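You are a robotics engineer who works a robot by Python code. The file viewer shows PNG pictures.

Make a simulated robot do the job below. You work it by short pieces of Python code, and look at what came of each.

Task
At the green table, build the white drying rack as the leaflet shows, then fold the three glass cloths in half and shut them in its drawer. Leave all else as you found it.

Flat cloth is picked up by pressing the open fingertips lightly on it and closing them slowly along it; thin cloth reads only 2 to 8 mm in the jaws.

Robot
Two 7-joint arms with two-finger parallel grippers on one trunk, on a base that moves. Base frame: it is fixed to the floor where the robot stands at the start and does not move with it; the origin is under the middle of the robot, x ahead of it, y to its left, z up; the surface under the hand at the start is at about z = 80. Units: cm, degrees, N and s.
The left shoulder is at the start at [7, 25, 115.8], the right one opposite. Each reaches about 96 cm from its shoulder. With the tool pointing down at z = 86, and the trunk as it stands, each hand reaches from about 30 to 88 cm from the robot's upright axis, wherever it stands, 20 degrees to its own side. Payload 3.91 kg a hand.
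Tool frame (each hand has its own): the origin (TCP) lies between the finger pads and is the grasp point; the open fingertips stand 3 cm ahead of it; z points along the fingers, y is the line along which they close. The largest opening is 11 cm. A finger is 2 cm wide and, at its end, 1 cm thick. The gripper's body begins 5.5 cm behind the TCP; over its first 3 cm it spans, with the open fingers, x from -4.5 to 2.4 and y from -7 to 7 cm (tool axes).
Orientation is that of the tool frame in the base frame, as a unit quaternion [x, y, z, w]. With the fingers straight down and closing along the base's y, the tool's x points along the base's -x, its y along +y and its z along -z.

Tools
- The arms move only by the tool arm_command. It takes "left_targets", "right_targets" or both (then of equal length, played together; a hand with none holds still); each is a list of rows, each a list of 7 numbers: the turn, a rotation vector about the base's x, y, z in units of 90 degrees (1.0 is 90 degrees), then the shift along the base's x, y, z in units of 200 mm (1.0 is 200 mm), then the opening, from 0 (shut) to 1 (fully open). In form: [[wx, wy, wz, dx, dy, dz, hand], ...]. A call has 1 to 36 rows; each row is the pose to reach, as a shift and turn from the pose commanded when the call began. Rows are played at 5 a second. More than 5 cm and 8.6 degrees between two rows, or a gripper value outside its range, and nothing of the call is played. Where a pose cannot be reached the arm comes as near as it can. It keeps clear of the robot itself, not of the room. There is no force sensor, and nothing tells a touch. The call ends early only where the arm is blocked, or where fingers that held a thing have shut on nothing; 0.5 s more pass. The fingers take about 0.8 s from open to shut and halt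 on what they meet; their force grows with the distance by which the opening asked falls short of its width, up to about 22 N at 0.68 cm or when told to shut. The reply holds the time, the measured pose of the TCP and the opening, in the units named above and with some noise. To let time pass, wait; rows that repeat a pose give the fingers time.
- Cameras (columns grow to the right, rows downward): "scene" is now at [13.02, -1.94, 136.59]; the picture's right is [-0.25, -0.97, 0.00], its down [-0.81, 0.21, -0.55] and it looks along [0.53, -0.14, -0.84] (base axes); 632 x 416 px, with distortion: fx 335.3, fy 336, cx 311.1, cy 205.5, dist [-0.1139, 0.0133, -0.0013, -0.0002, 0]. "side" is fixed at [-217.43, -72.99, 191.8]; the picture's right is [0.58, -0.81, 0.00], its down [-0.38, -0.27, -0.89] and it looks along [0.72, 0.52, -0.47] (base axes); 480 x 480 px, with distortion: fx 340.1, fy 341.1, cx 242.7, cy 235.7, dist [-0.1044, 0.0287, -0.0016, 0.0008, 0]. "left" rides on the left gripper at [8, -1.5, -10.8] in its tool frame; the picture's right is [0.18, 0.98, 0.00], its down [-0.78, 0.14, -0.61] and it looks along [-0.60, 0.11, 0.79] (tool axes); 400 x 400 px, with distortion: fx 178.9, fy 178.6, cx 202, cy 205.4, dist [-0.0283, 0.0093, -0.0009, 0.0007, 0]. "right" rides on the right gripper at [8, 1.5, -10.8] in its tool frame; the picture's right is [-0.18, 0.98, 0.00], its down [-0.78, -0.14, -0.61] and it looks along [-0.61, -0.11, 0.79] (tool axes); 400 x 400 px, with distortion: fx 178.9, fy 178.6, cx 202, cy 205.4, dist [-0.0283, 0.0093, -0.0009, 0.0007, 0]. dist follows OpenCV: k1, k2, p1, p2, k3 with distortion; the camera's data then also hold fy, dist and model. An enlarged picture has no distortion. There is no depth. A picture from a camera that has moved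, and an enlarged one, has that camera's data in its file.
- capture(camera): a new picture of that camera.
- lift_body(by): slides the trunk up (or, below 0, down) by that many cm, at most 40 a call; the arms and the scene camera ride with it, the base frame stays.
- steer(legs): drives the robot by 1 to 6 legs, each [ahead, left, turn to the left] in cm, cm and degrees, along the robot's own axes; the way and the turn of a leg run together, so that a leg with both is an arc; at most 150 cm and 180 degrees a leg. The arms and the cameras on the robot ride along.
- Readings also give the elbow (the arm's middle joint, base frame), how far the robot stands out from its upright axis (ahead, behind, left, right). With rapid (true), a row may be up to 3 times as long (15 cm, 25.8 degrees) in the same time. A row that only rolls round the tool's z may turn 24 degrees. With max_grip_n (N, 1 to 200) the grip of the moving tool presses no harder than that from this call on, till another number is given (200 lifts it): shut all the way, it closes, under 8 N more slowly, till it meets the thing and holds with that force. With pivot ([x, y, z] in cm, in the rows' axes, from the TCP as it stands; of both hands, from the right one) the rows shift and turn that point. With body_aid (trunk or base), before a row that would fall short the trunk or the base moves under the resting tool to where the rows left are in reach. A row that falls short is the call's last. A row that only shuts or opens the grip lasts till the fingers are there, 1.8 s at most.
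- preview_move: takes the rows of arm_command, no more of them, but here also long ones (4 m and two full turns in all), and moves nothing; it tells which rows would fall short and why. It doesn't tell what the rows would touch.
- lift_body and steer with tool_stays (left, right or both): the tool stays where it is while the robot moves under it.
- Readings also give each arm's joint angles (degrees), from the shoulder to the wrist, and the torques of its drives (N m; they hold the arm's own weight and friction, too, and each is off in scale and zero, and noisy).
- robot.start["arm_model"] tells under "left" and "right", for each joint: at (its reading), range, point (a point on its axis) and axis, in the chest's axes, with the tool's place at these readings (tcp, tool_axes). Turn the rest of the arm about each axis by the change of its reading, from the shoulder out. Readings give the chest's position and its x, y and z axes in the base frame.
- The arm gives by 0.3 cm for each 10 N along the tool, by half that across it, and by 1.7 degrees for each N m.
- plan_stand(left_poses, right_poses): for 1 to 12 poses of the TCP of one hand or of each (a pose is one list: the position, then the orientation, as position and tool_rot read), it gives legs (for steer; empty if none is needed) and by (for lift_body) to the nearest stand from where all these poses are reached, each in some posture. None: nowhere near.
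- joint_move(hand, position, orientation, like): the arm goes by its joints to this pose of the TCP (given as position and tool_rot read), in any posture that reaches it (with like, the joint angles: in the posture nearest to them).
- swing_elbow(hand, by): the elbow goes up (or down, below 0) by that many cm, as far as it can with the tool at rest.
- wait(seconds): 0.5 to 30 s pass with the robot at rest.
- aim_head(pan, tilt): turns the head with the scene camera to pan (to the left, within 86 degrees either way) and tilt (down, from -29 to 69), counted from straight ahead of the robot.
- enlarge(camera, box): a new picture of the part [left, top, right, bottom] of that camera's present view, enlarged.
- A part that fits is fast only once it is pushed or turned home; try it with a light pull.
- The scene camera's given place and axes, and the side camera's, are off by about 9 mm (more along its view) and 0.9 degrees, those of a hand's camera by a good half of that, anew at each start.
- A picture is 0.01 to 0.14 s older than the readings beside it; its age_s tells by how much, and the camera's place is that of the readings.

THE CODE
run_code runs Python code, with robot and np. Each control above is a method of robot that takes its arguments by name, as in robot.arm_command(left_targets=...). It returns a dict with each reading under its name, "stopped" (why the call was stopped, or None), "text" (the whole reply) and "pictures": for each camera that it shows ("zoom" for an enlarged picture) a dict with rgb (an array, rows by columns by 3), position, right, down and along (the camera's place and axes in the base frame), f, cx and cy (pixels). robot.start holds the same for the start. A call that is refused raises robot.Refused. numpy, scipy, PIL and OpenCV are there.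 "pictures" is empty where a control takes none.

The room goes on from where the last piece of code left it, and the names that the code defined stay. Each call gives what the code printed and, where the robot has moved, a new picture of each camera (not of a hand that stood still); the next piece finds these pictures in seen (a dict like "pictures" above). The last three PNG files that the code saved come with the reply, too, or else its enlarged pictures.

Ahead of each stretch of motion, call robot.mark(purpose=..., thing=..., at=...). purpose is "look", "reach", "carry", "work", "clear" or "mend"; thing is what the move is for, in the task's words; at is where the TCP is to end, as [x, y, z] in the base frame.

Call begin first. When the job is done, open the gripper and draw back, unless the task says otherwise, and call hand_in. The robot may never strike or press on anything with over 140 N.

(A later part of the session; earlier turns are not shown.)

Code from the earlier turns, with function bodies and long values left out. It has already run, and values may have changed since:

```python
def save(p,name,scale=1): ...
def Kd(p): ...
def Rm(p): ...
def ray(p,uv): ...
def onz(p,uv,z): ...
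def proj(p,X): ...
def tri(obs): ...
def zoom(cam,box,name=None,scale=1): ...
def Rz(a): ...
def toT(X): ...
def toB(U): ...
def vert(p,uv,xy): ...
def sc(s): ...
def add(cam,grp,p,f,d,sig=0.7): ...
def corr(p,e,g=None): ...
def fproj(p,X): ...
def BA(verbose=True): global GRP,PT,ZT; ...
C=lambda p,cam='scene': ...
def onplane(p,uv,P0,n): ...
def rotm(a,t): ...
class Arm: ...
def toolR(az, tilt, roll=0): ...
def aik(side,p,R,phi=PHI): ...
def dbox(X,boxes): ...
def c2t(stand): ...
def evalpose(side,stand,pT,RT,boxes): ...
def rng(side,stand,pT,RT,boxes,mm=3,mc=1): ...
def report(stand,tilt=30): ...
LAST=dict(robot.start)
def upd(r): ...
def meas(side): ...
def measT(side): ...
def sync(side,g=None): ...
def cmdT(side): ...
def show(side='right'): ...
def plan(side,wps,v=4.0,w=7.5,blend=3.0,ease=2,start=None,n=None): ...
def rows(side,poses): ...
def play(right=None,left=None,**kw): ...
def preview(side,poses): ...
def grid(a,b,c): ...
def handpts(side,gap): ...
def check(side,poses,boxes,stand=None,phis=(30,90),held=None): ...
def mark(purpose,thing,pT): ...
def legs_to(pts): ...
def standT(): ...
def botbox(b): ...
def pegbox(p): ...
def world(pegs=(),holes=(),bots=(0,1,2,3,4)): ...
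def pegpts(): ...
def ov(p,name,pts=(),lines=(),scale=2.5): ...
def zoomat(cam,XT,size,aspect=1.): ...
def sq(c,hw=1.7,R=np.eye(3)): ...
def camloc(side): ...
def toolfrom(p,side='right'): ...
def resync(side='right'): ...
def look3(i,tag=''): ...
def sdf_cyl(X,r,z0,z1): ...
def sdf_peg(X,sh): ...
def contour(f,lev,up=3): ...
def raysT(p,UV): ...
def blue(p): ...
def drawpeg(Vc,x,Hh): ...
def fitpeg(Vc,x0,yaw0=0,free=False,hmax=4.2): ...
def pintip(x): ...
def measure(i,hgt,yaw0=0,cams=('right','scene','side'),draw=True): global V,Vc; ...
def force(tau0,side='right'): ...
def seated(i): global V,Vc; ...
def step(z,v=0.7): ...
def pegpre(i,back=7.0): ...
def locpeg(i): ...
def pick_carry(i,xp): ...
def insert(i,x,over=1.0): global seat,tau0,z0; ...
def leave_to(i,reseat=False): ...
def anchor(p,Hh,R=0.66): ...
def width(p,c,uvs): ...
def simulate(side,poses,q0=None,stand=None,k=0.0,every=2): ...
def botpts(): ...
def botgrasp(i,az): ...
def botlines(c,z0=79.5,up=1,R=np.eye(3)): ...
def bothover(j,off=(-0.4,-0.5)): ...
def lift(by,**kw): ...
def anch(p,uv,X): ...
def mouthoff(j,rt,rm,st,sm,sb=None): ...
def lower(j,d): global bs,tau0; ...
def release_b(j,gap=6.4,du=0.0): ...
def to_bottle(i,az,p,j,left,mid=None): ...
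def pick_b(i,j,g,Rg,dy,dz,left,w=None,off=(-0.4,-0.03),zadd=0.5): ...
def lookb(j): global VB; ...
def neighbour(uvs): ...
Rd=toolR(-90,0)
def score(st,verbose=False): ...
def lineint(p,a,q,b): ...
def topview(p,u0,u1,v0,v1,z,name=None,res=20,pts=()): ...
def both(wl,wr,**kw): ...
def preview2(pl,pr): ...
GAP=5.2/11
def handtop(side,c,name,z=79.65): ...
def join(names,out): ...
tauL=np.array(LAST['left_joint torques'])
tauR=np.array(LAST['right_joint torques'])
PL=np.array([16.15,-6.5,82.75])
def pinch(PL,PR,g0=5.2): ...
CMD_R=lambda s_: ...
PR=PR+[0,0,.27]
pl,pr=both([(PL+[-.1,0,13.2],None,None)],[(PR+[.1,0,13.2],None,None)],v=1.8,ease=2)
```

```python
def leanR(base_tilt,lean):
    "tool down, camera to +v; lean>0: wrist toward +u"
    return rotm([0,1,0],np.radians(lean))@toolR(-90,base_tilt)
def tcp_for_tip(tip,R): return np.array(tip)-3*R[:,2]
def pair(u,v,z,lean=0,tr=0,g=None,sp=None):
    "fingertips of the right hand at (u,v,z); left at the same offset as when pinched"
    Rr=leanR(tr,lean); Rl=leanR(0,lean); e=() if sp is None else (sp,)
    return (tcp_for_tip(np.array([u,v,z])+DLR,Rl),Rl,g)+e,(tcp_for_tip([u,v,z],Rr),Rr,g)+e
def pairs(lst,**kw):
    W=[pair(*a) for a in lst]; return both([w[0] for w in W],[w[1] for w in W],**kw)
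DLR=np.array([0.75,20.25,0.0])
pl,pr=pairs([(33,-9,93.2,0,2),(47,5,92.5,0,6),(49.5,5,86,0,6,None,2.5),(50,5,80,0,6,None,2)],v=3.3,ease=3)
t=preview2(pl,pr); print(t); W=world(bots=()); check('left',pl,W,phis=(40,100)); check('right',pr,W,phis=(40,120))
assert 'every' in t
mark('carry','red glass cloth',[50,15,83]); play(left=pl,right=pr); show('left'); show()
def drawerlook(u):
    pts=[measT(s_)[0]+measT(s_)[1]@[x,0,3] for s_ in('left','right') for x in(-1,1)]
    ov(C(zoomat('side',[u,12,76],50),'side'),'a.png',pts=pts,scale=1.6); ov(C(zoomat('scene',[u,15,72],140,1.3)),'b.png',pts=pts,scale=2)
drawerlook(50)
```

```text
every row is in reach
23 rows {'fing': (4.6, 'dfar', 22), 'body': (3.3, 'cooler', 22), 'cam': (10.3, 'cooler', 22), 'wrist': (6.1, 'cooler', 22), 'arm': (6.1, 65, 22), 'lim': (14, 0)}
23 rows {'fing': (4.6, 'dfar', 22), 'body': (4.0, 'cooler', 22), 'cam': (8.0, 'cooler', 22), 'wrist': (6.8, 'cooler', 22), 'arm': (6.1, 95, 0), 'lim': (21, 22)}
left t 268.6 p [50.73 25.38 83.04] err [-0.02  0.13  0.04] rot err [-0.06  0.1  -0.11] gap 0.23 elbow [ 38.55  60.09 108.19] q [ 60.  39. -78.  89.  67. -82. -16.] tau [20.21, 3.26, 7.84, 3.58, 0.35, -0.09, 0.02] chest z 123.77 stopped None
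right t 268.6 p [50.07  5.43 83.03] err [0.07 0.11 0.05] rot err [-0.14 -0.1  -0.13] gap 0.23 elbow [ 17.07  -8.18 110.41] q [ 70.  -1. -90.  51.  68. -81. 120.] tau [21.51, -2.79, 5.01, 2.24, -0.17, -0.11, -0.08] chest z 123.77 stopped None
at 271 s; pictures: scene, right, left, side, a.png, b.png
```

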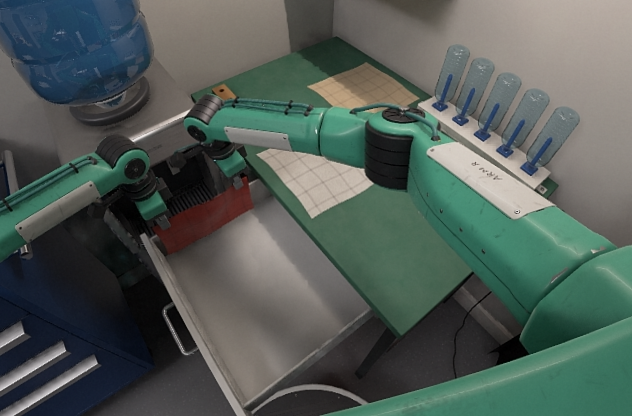

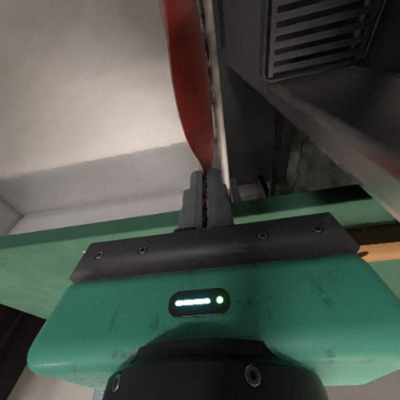

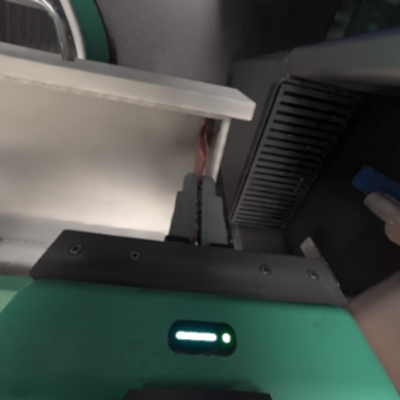

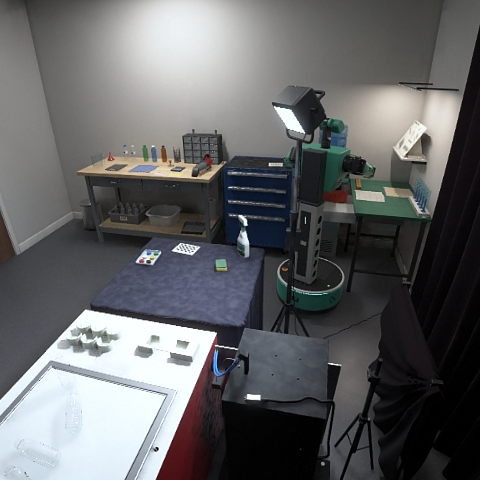

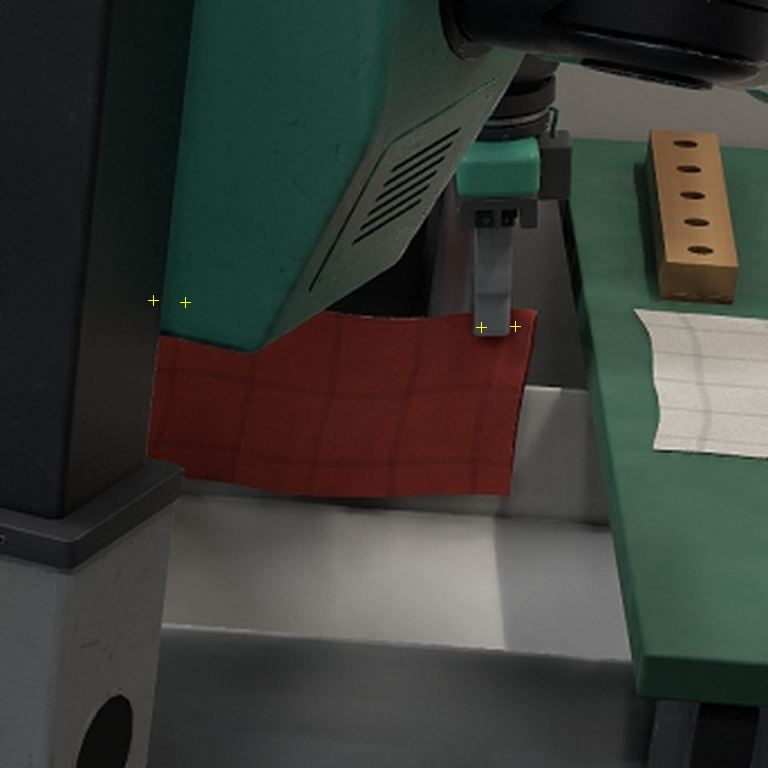

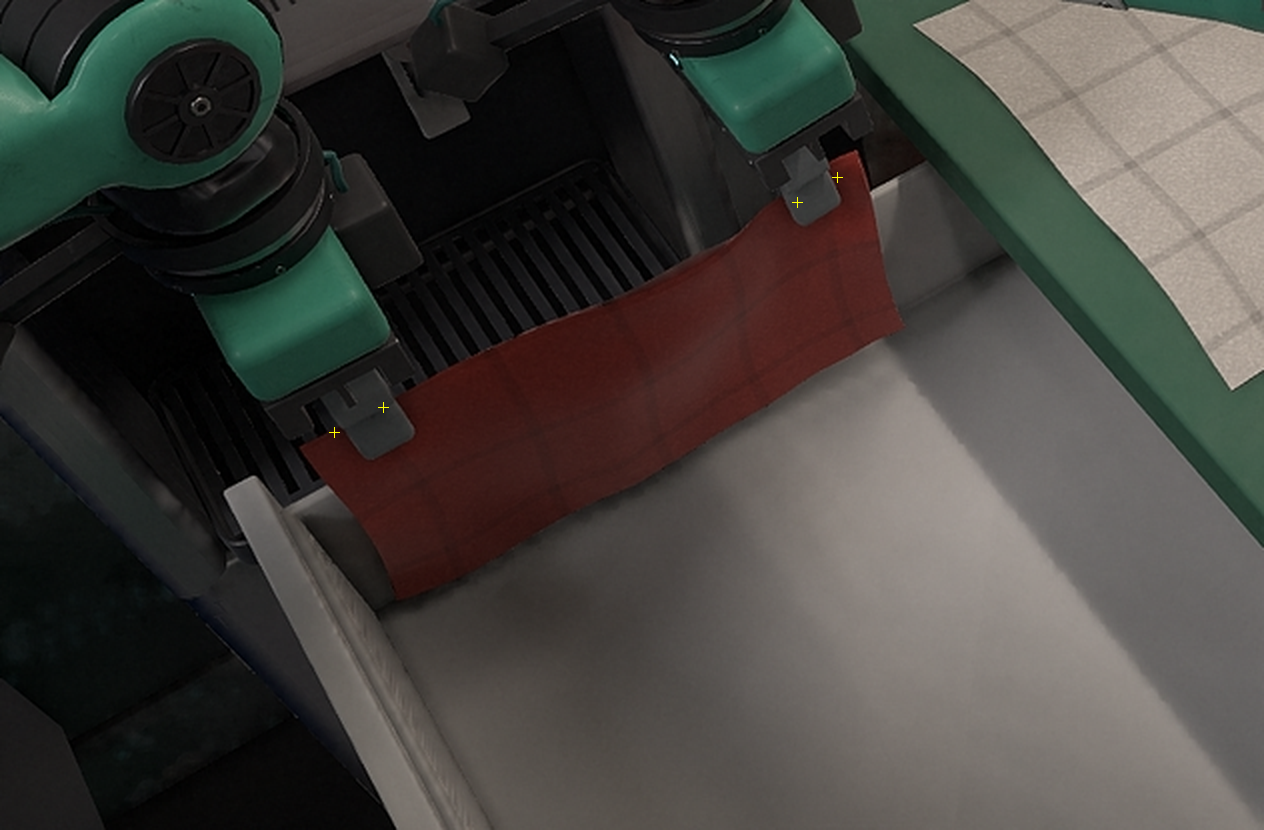

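```python
DLR=np.array([0.75,21.0,0.0])
pl,pr=pairs([(48.6,4.6,78.4,-2,6),(43.2,4.6,73.2,-10,6),(38.9,4.6,67.5,-20,6)],v=1.5,ease=2)
t=preview2(pl,pr); print(t); check('left',pl,W,phis=(40,100)); check('right',pr,W,phis=(50,120))
assert 'every' in t
mark('carry','red glass cloth, laid in the drawer',[38.5,15,70]); play(left=pl,right=pr); show('left'); show(); drawerlook(42)
```

```text
every row is in reach
14 rows {'fing': (0.7, 'dfloor', 13), 'body': (1.3, 'dfront', 13), 'cam': (1.2, 'dfront', 13), 'wrist': (4.1, 'dfront', 13), 'arm': (5.8, 65, 0), 'lim': (43, 10)}
14 rows {'fing': (0.6, 'dfloor', 13), 'body': (1.7, 'table', 8), 'cam': (8.3, 'cooler', 0), 'wrist': (3.6, 'table', 13), 'arm': (4.3, 50, 13), 'lim': (22, 0)}
left t 279.4 p [38.63 25.59 70.48] err [ 0.01 -0.01  0.16] rot err [-0.33  0.22 -0.3 ] gap 0.23 elbow [ 34.04  60.69 100.9 ] q [ 46.  37. -90. 101.  28. -75.  12.] tau [12.77, 4.67, 5.06, 4.55, 0.18, -0.52, -0.06] chest z 123.9 stopped None
right t 279.4 p [37.86  5.05 70.39] err [-0.02  0.14  0.09] rot err [-0.02 -0.02  0.27] gap 0.23 elbow [  7.49 -17.43 103.  ] q [  58.   17. -100.   82.   38.  -61.  149.] tau [16.58, 0.83, 5.47, 2.01, -0.68, -0.36, -0.08] chest z 123.9 stopped None
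at 279 s; pictures: scene, right, left, side, a.png, b.png
```

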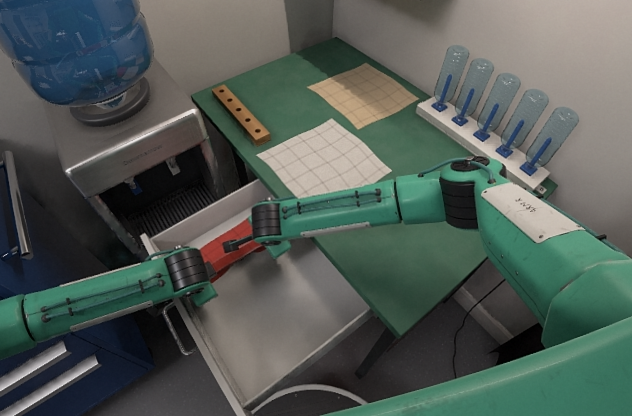

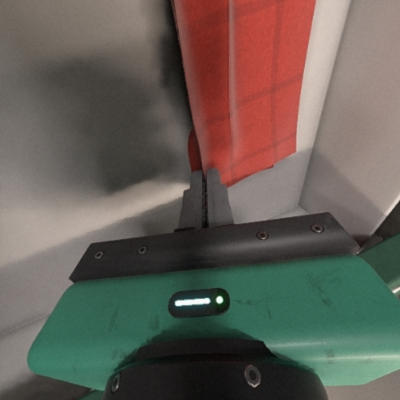

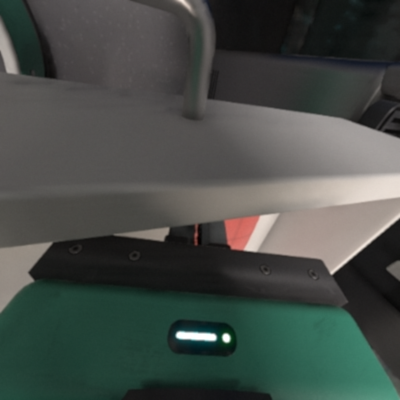

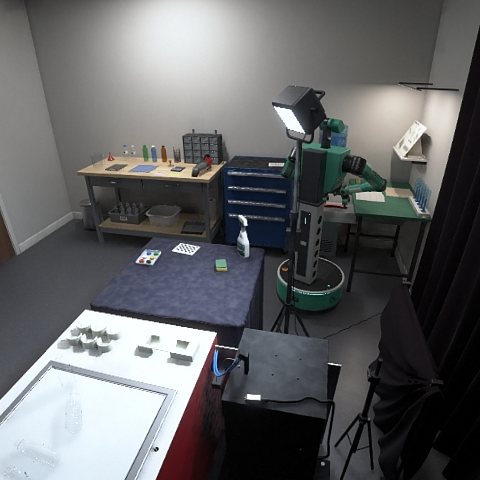

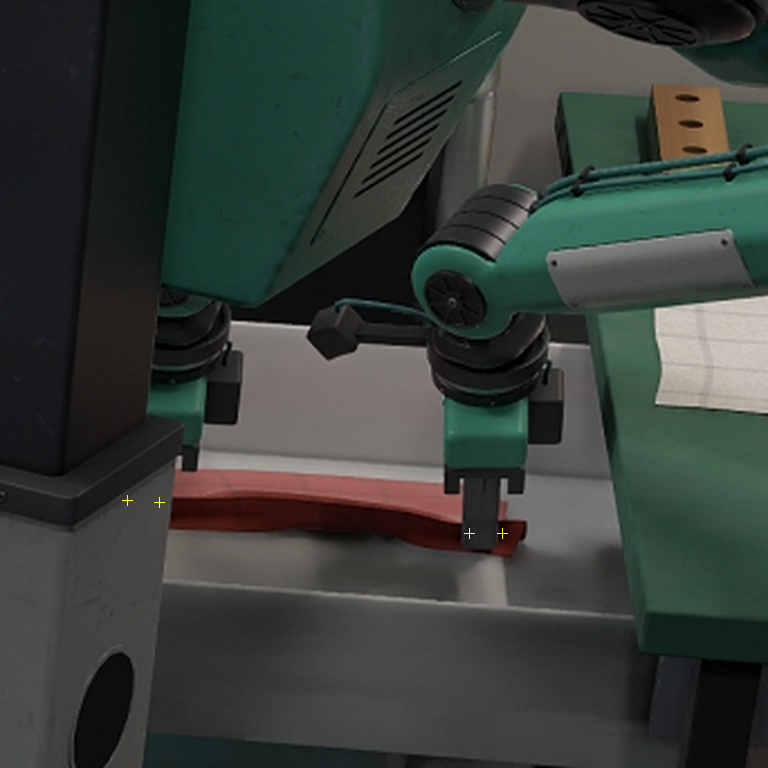

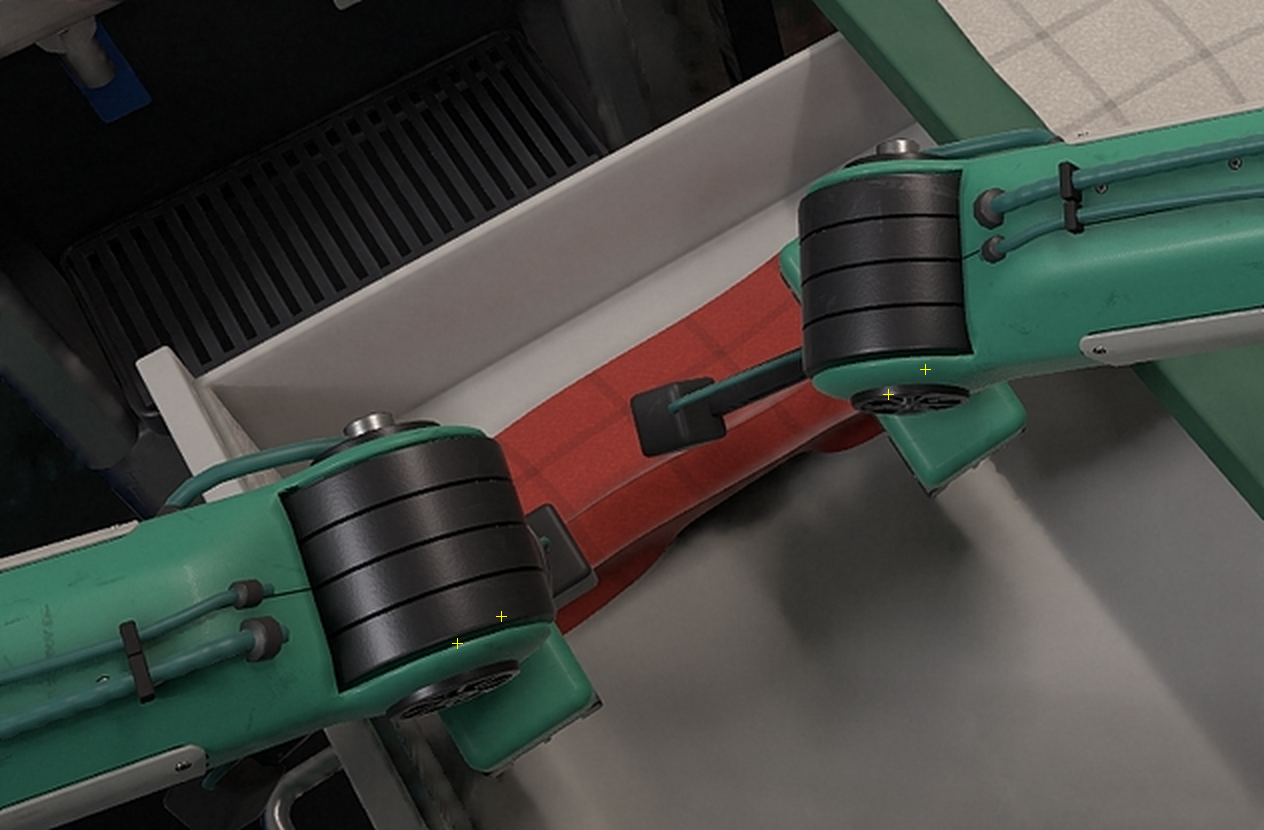

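```python
Pz=zoom('right',[120,20,330,230]); save(Pz,'a.png',2.5)
topview(C(Pz,'right'),30,54,-3,18,66.7,'b.png',res=36)
save(zoomat('side',[39,6,68],24),'c.png',2)
```

```text
at 279 s; pictures: a.png, b.png, c.png
```

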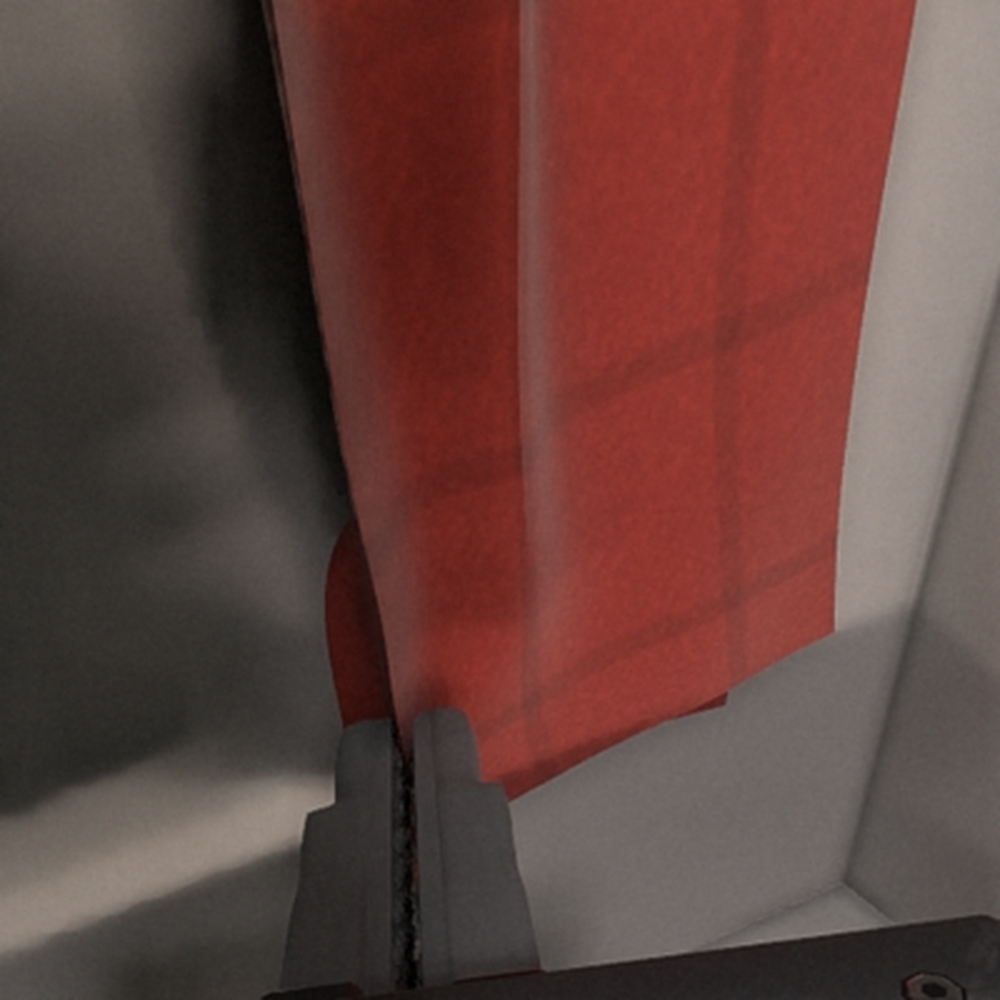

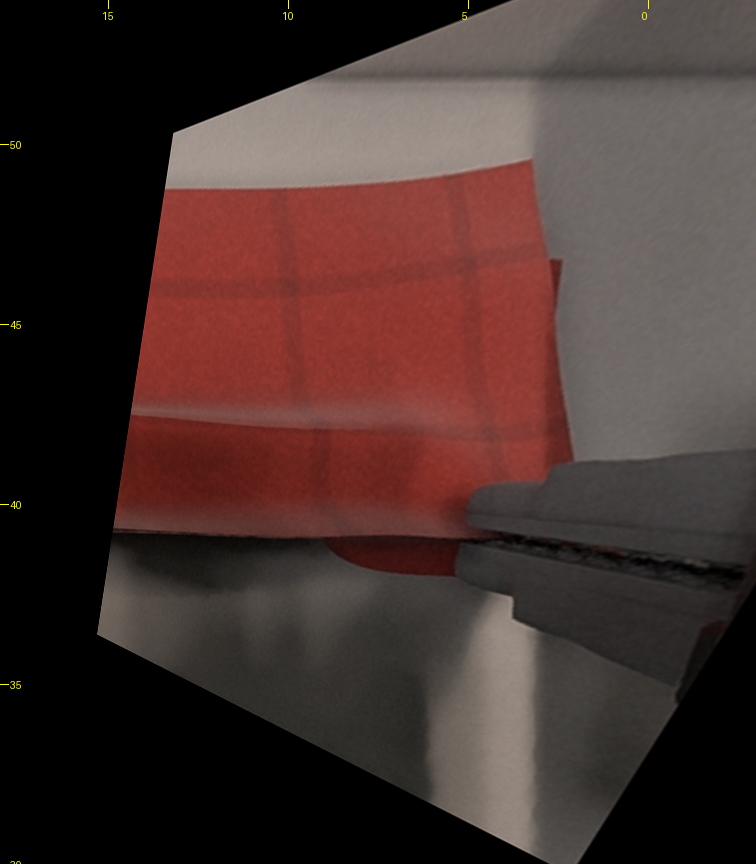

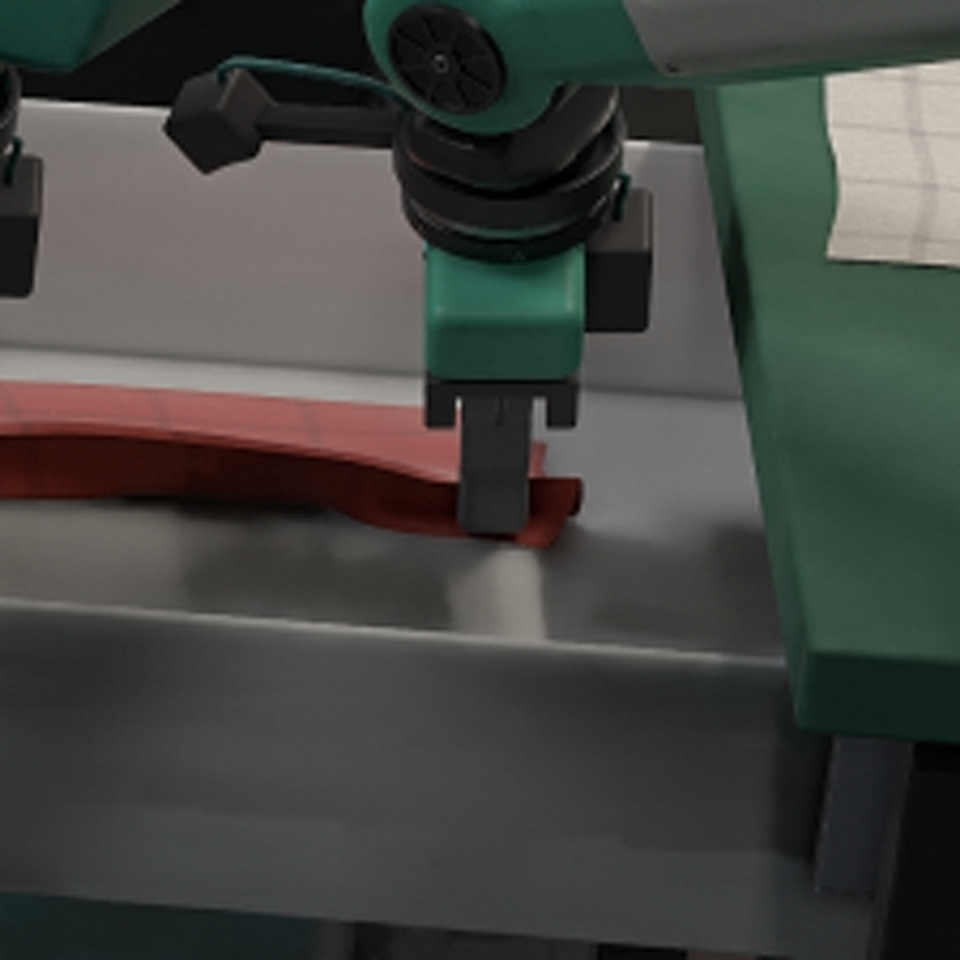

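```python
pl,pr=pairs([(37.6,4.6,69.3,-20,6),(35.4,4.6,68.9,-22,6),(34.8,4.6,68.0,-24,6)],v=1.0,ease=1.5)
t=preview2(pl,pr); print(t); check('left',pl,W,phis=(40,100)); check('right',pr,W,phis=(50,120))
assert 'every' in t
mark('work','red glass cloth, drawn flat',[34,15,70.7]); play(left=pl,right=pr); show('left'); show()
Pz=zoom('right',[120,0,350,230]); save(Pz,'a.png',2); topview(C(Pz,'right'),30,54,-3,18,66.7,'b.png',res=30)
save(zoomat('scene',[41,15,68],120,1.3),'c.png',2)
```

```text
every row is in reach
8 rows {'fing': (0.9, 'dfloor', 0), 'body': (1.3, 'dfront', 0), 'cam': (1.1, 'dfront', 7), 'wrist': (4.0, 'dfront', 7), 'arm': (6.4, 40, 7), 'lim': (38, 5)}
8 rows {'fing': (0.8, 'dfloor', 0), 'body': (1.7, 'table', 0), 'cam': (11.2, 'dfloor', 7), 'wrist': (3.6, 'table', 7), 'arm': (4.0, 50, 7), 'lim': (39, 0)}
left t 281.5 p [34.28 25.61 70.85] err [-0.04  0.01  0.11] rot err [-0.19  0.41 -0.15] gap 0.23 elbow [33.24 60.35 99.69] q [ 44.  36. -93. 107.  21. -81.  19.] tau [12.35, 4.18, 5.17, 5.44, -0.01, -0.55, 0.03] chest z 123.85 stopped None
right t 281.5 p [33.57  5.   70.78] err [-0.02  0.09  0.05] rot err [0.07 0.27 0.1 ] gap 0.23 elbow [  3.46 -19.76 101.22] q [ 53.  22. -98.  92.  28. -64. 154.] tau [15.34, 1.99, 5.62, 3.65, -0.67, -0.32, 0.07] chest z 123.85 stopped None
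at 281 s; pictures: scene, right, left, side, a.png, b.png, c.png
```

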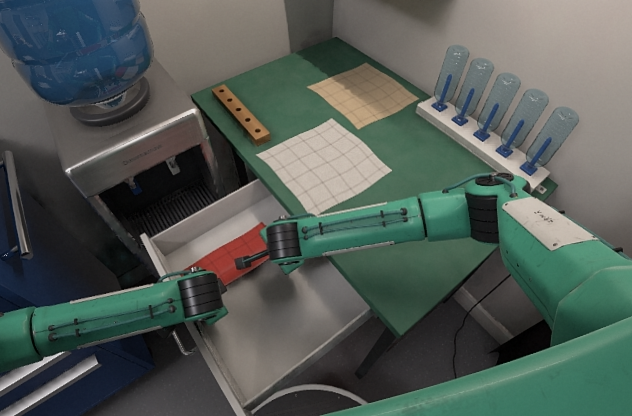

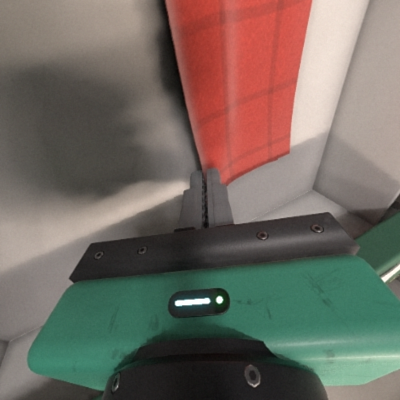

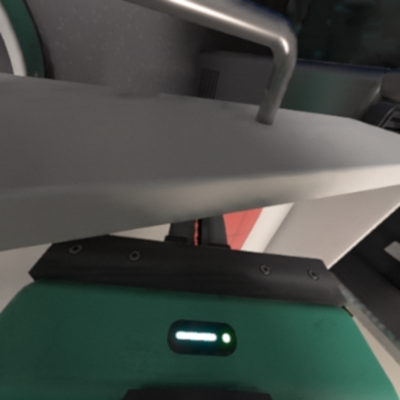

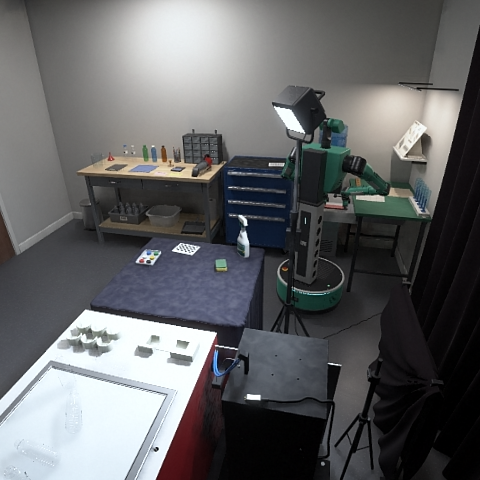

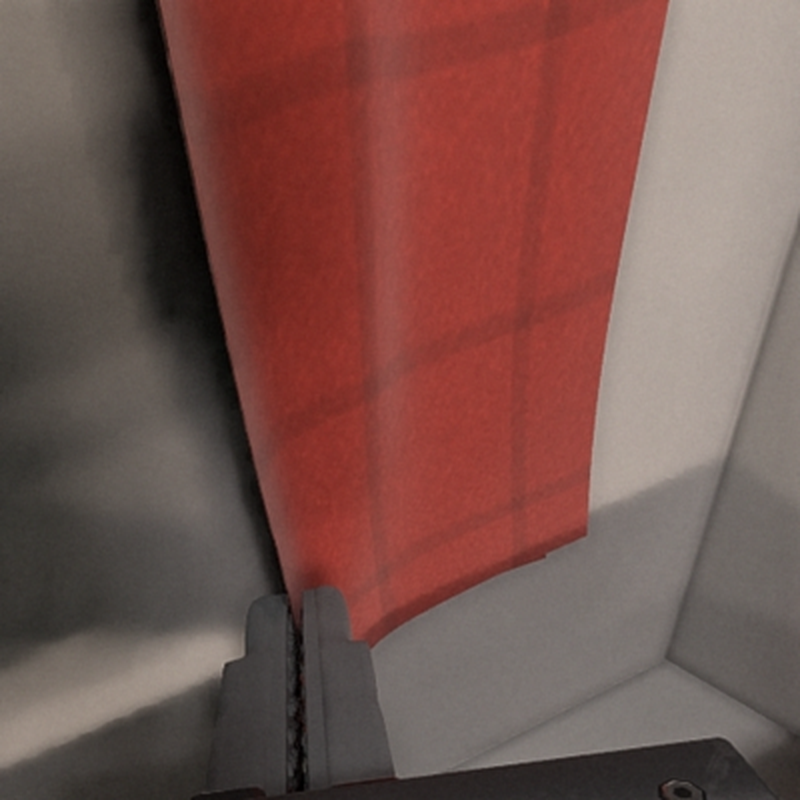

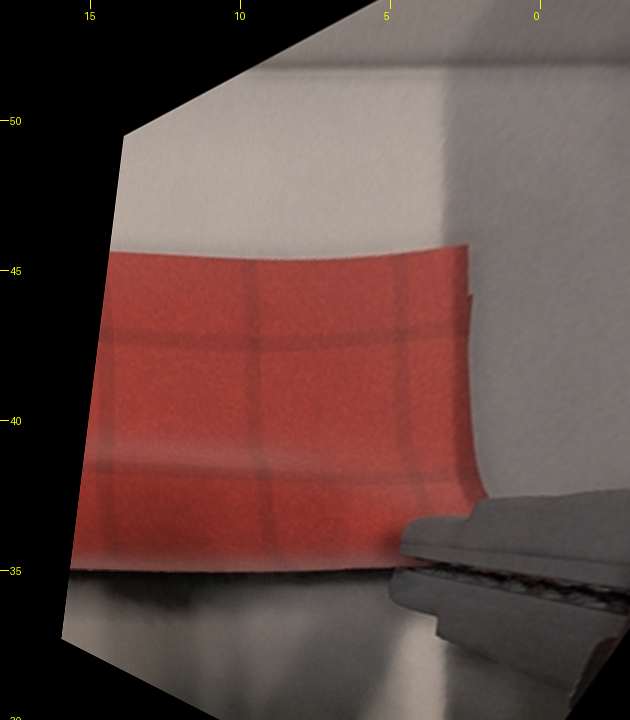

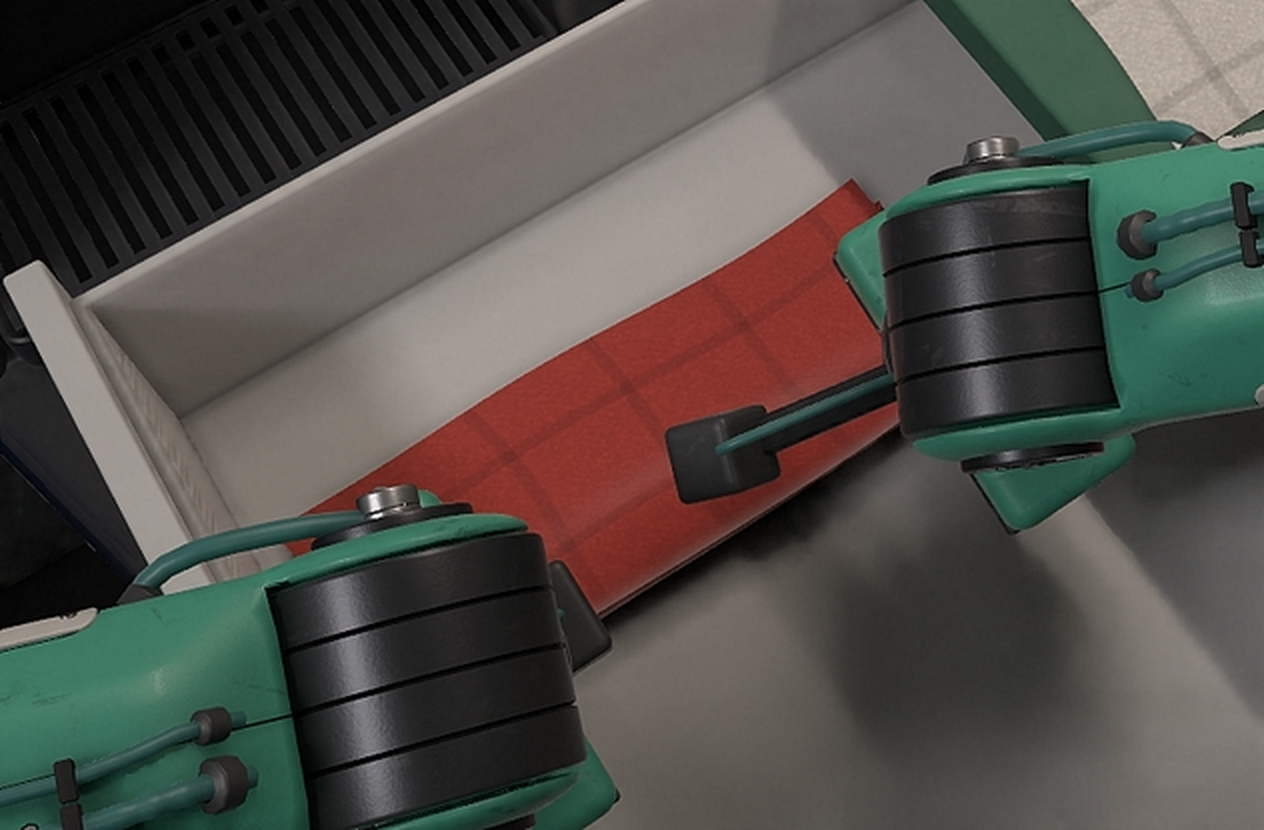

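```python
show('left');show('right')
```

```text
left t 281.5 p [34.28 25.61 70.85] err [-0.04  0.01  0.11] rot err [-0.19  0.41 -0.15] gap 0.23 elbow [33.24 60.35 99.69] q [ 44.  36. -93. 107.  21. -81.  19.] tau [12.35, 4.18, 5.17, 5.44, -0.01, -0.55, 0.03] chest z 123.85 stopped None
right t 281.5 p [33.57  5.   70.78] err [-0.02  0.09  0.05] rot err [0.07 0.27 0.1 ] gap 0.23 elbow [  3.46 -19.76 101.22] q [ 53.  22. -98.  92.  28. -64. 154.] tau [15.34, 1.99, 5.62, 3.65, -0.67, -0.32, 0.07] chest z 123.85 stopped None
at 281 s; pictures: none, as the robot has not moved
```

```python
drawerlook(36)
save(robot.capture(camera='left')['pictures']['left'],'c.png') if False else None
print(cmdT('left'),cmdT('right'))
from PIL import Image
a=robot.capture(camera='left')['pictures']['left']['rgb']; b=robot.capture(camera='right')['pictures']['right']['rgb']
Image.fromarray(np.hstack([a,b])).resize((1400,700)).save('c.png')
```

```text
(array([34.33, 25.6 , 70.74]), array([[-0.  ,  0.91,  0.41],
       [ 1.  ,  0.  ,  0.  ],
       [-0.  ,  0.41, -0.91]]), 0.0) (array([33.59,  4.91, 70.73]), array([[ 0.04,  0.91,  0.4 ],
       [ 0.99,  0.  , -0.1 ],
       [-0.1 ,  0.41, -0.91]]), 0.0)
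at 281 s; pictures: a.png, b.png, c.png
```

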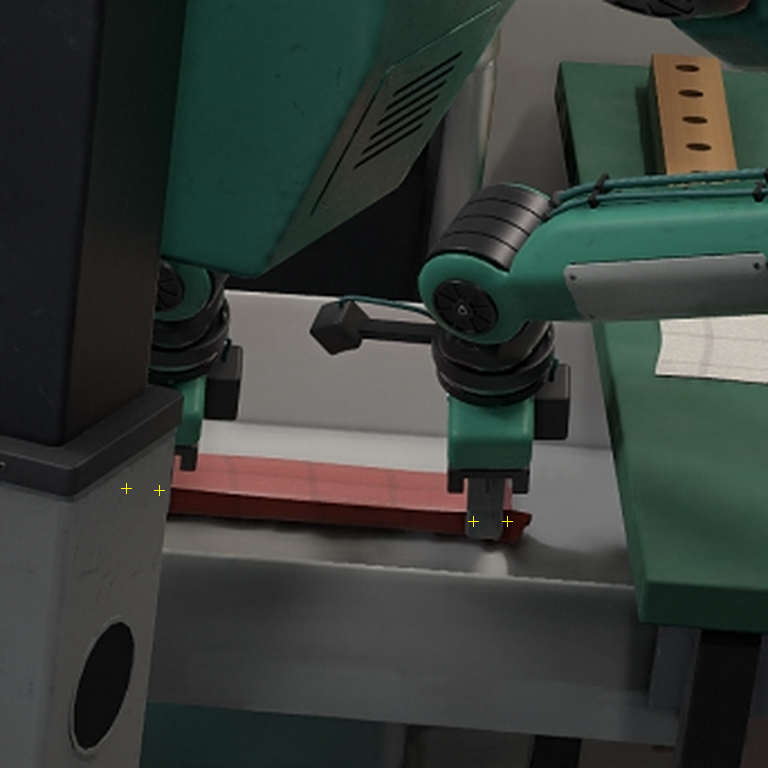

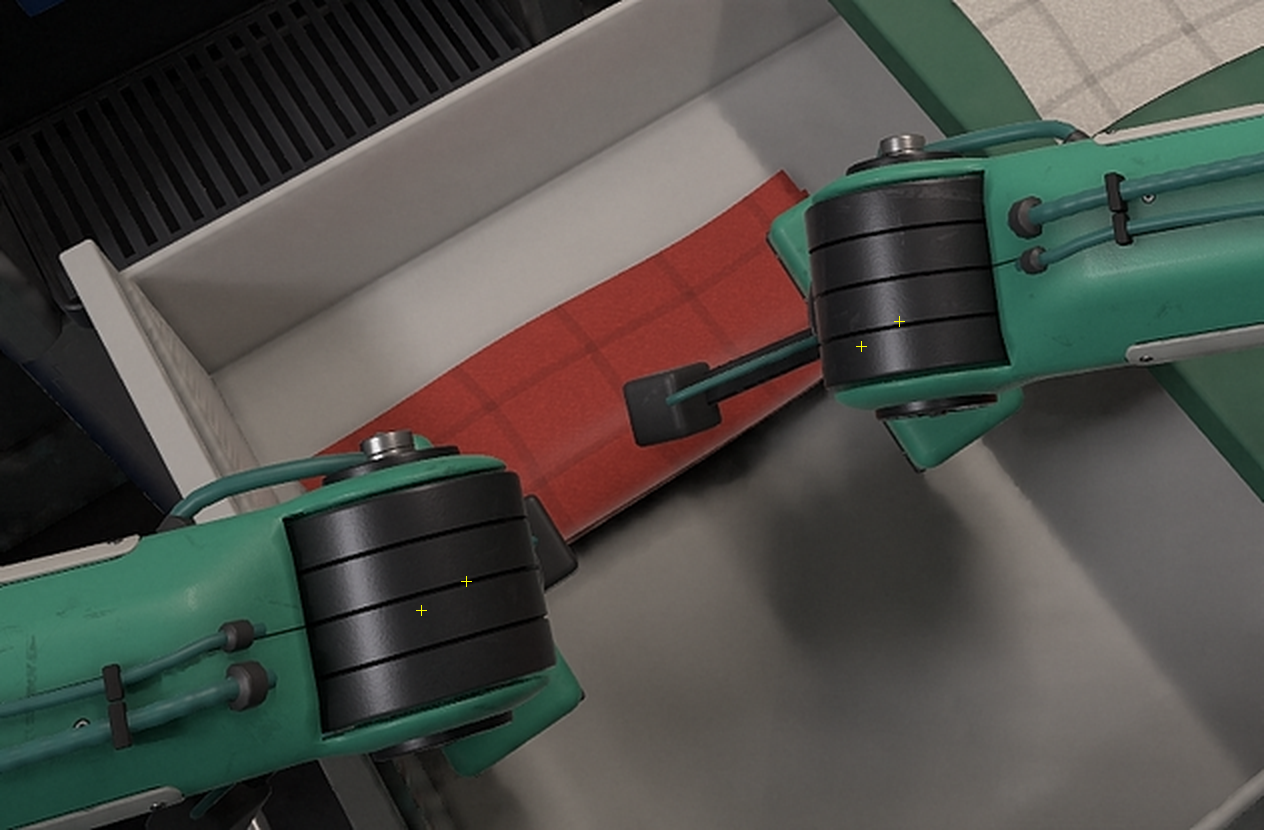

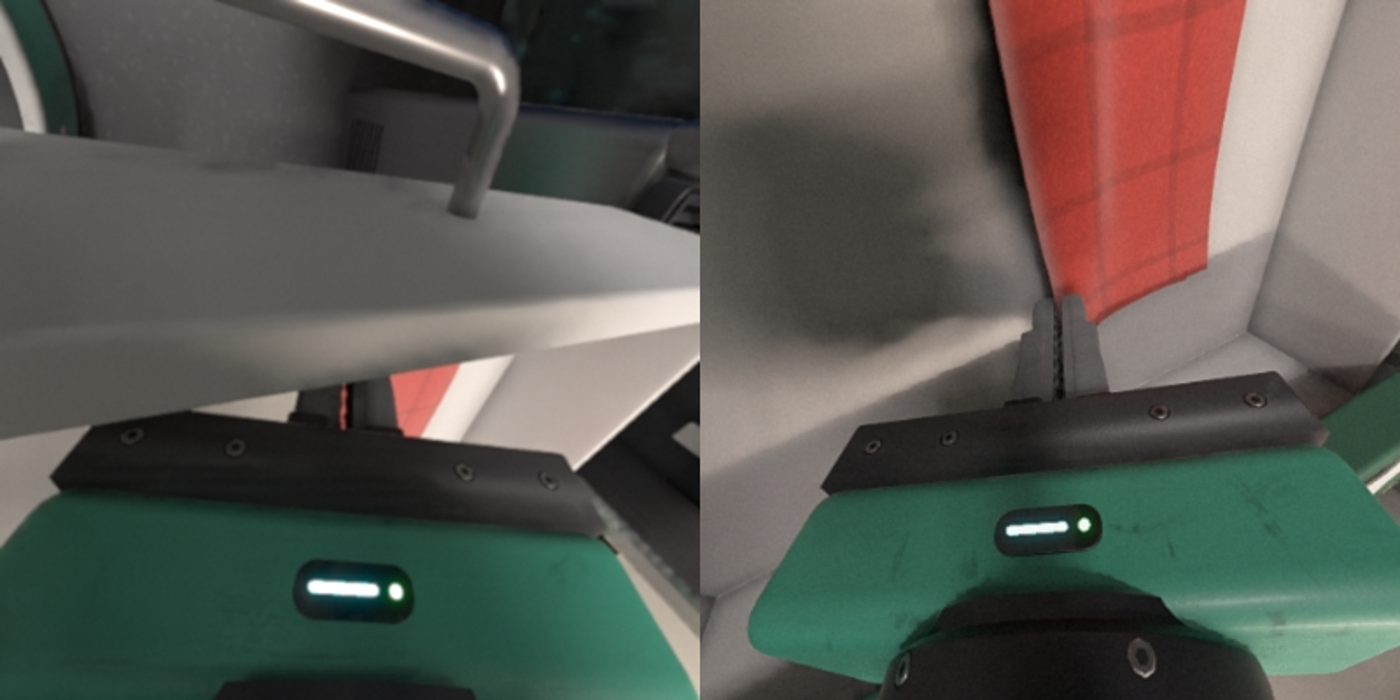

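```python
g=2.6/11
pl,pr=pairs([(34.2,4.6,68.55,-24,6,g,0.35),(31.8,4.6,71.0,-24,6,g,2.0),(30.5,4.6,78.5,-16,4,GAP,3.3)],v=3.3,ease=2)
check('left',pl,W);check('right',pr,W)
for a in pr: print(np.round(a[0],2),round(a[2]*11,2))
print(preview2(pl,pr))
mark('clear','red glass cloth',pr[-1][0])
r=play(left=pl,right=pr)
show('left');show('right')
drawerlook(38)
```

```text
9 rows {'fing': (1.1, 'dfloor', 0), 'body': (1.3, 'dfront', 4), 'cam': (1.2, 'dfront', 0), 'wrist': (4.1, 'dfront', 0), 'arm': (6.1, 29, 0), 'lim': (23, 8)}
9 rows {'fing': (1.0, 'dfloor', 0), 'body': (1.6, 'table', 5), 'cam': (11.3, 'dfloor', 0), 'wrist': (3.6, 'table', 0), 'arm': (1.0, 29, 0), 'lim': (30, 8)}
[33.53  4.91 70.78] 0.26
[33.36  4.91 70.93] 0.96
[33.05  4.91 71.23] 2.02
[32.33  4.91 71.95] 2.6
[31.22  4.91 73.38] 2.6
[30.44  4.89 75.57] 3.19
[30.01  4.85 78.56] 4.24
[29.77  4.82 80.61] 4.94
[29.68  4.81 81.38] 5.2
every row is in reach
left t 284.7 p [30.4  25.65 81.35] err [-0.02  0.05 -0.03] rot err [ 0.06 -0.   -0.2 ] gap 5.22 elbow [ 34.83  61.32 102.3 ] q [ 48.  38. -86. 122.  35. -93.  18.] tau [13.13, 2.7, 5.56, 6.16, -0.14, -0.11, -0.11] chest z 123.8 stopped None
right t 284.7 p [29.73  4.87 81.32] err [ 0.06  0.06 -0.06] rot err [-0.06  0.05  0.12] gap 5.19 elbow [  2.32 -23.29 104.4 ] q [ 58.  28. -90. 108.  42. -79. 149.] tau [15.04, 0.12, 5.57, 5.02, -0.46, 0.03, -0.1] chest z 123.8 stopped None
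at 285 s; pictures: scene, right, left, side, a.png, b.png
```

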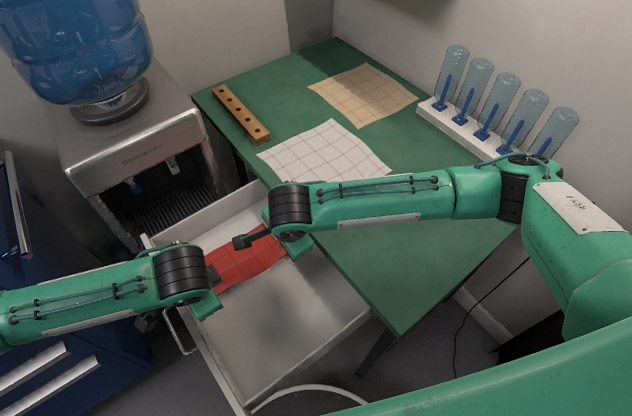

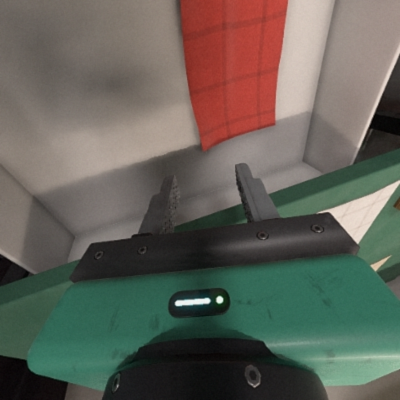

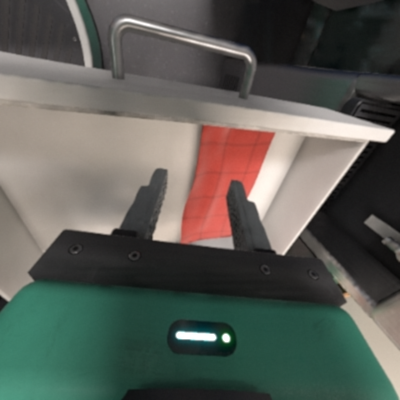

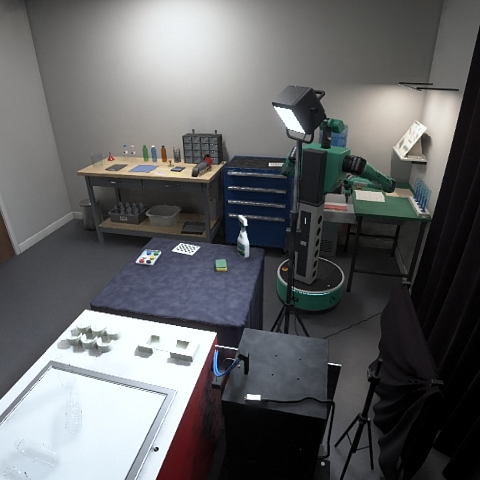

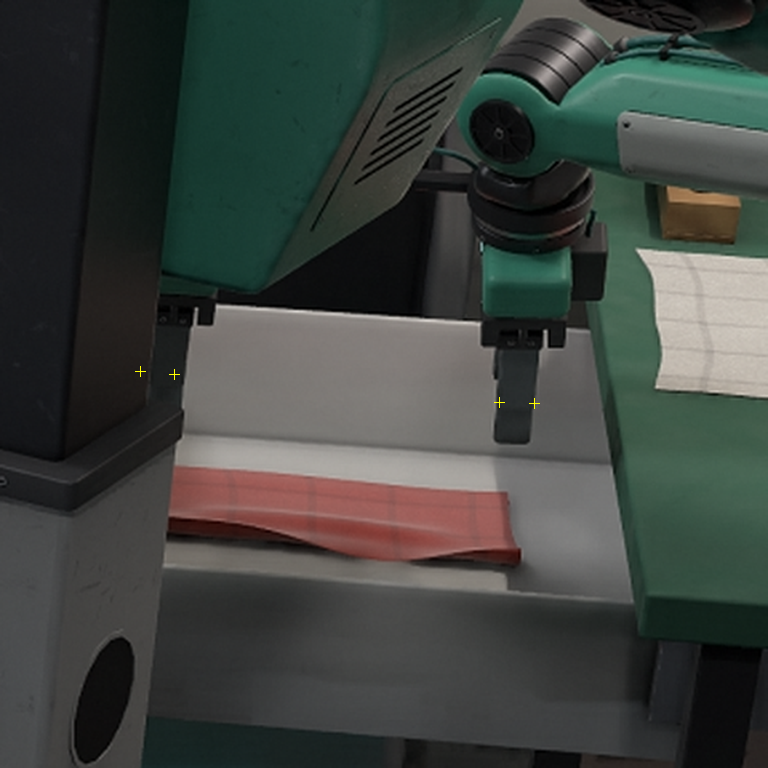

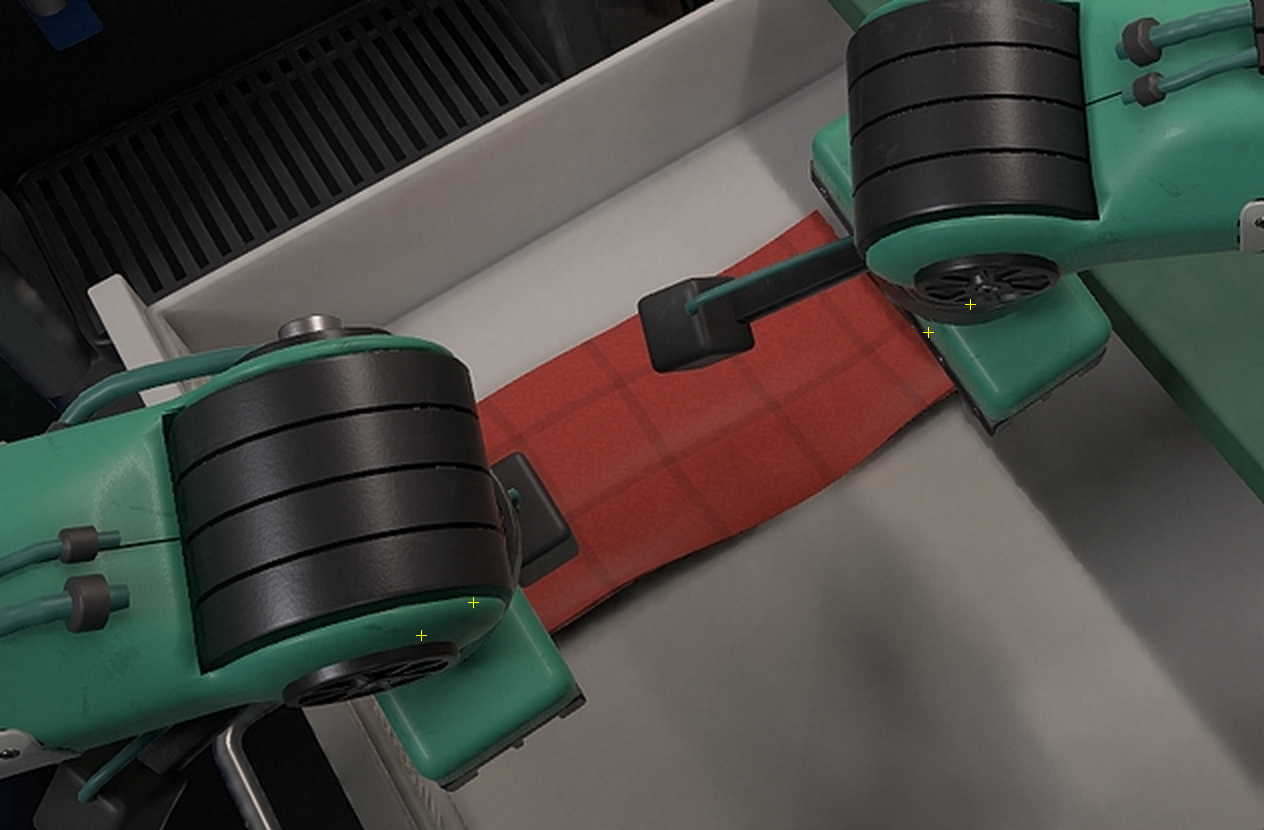

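```python
P=C(zoom('right',[130,0,330,200]),'right'); topview(P,28,52,-2,22,66.8,'a.png',res=30)
save(P,'b.png',1.3)
P=C(zoomat('scene',[43,-16,79.6],130,1.3)); topview(P,26,62,-35,2,79.65,'c.png',res=24)
```

```text
at 285 s; pictures: a.png, b.png, c.png
```

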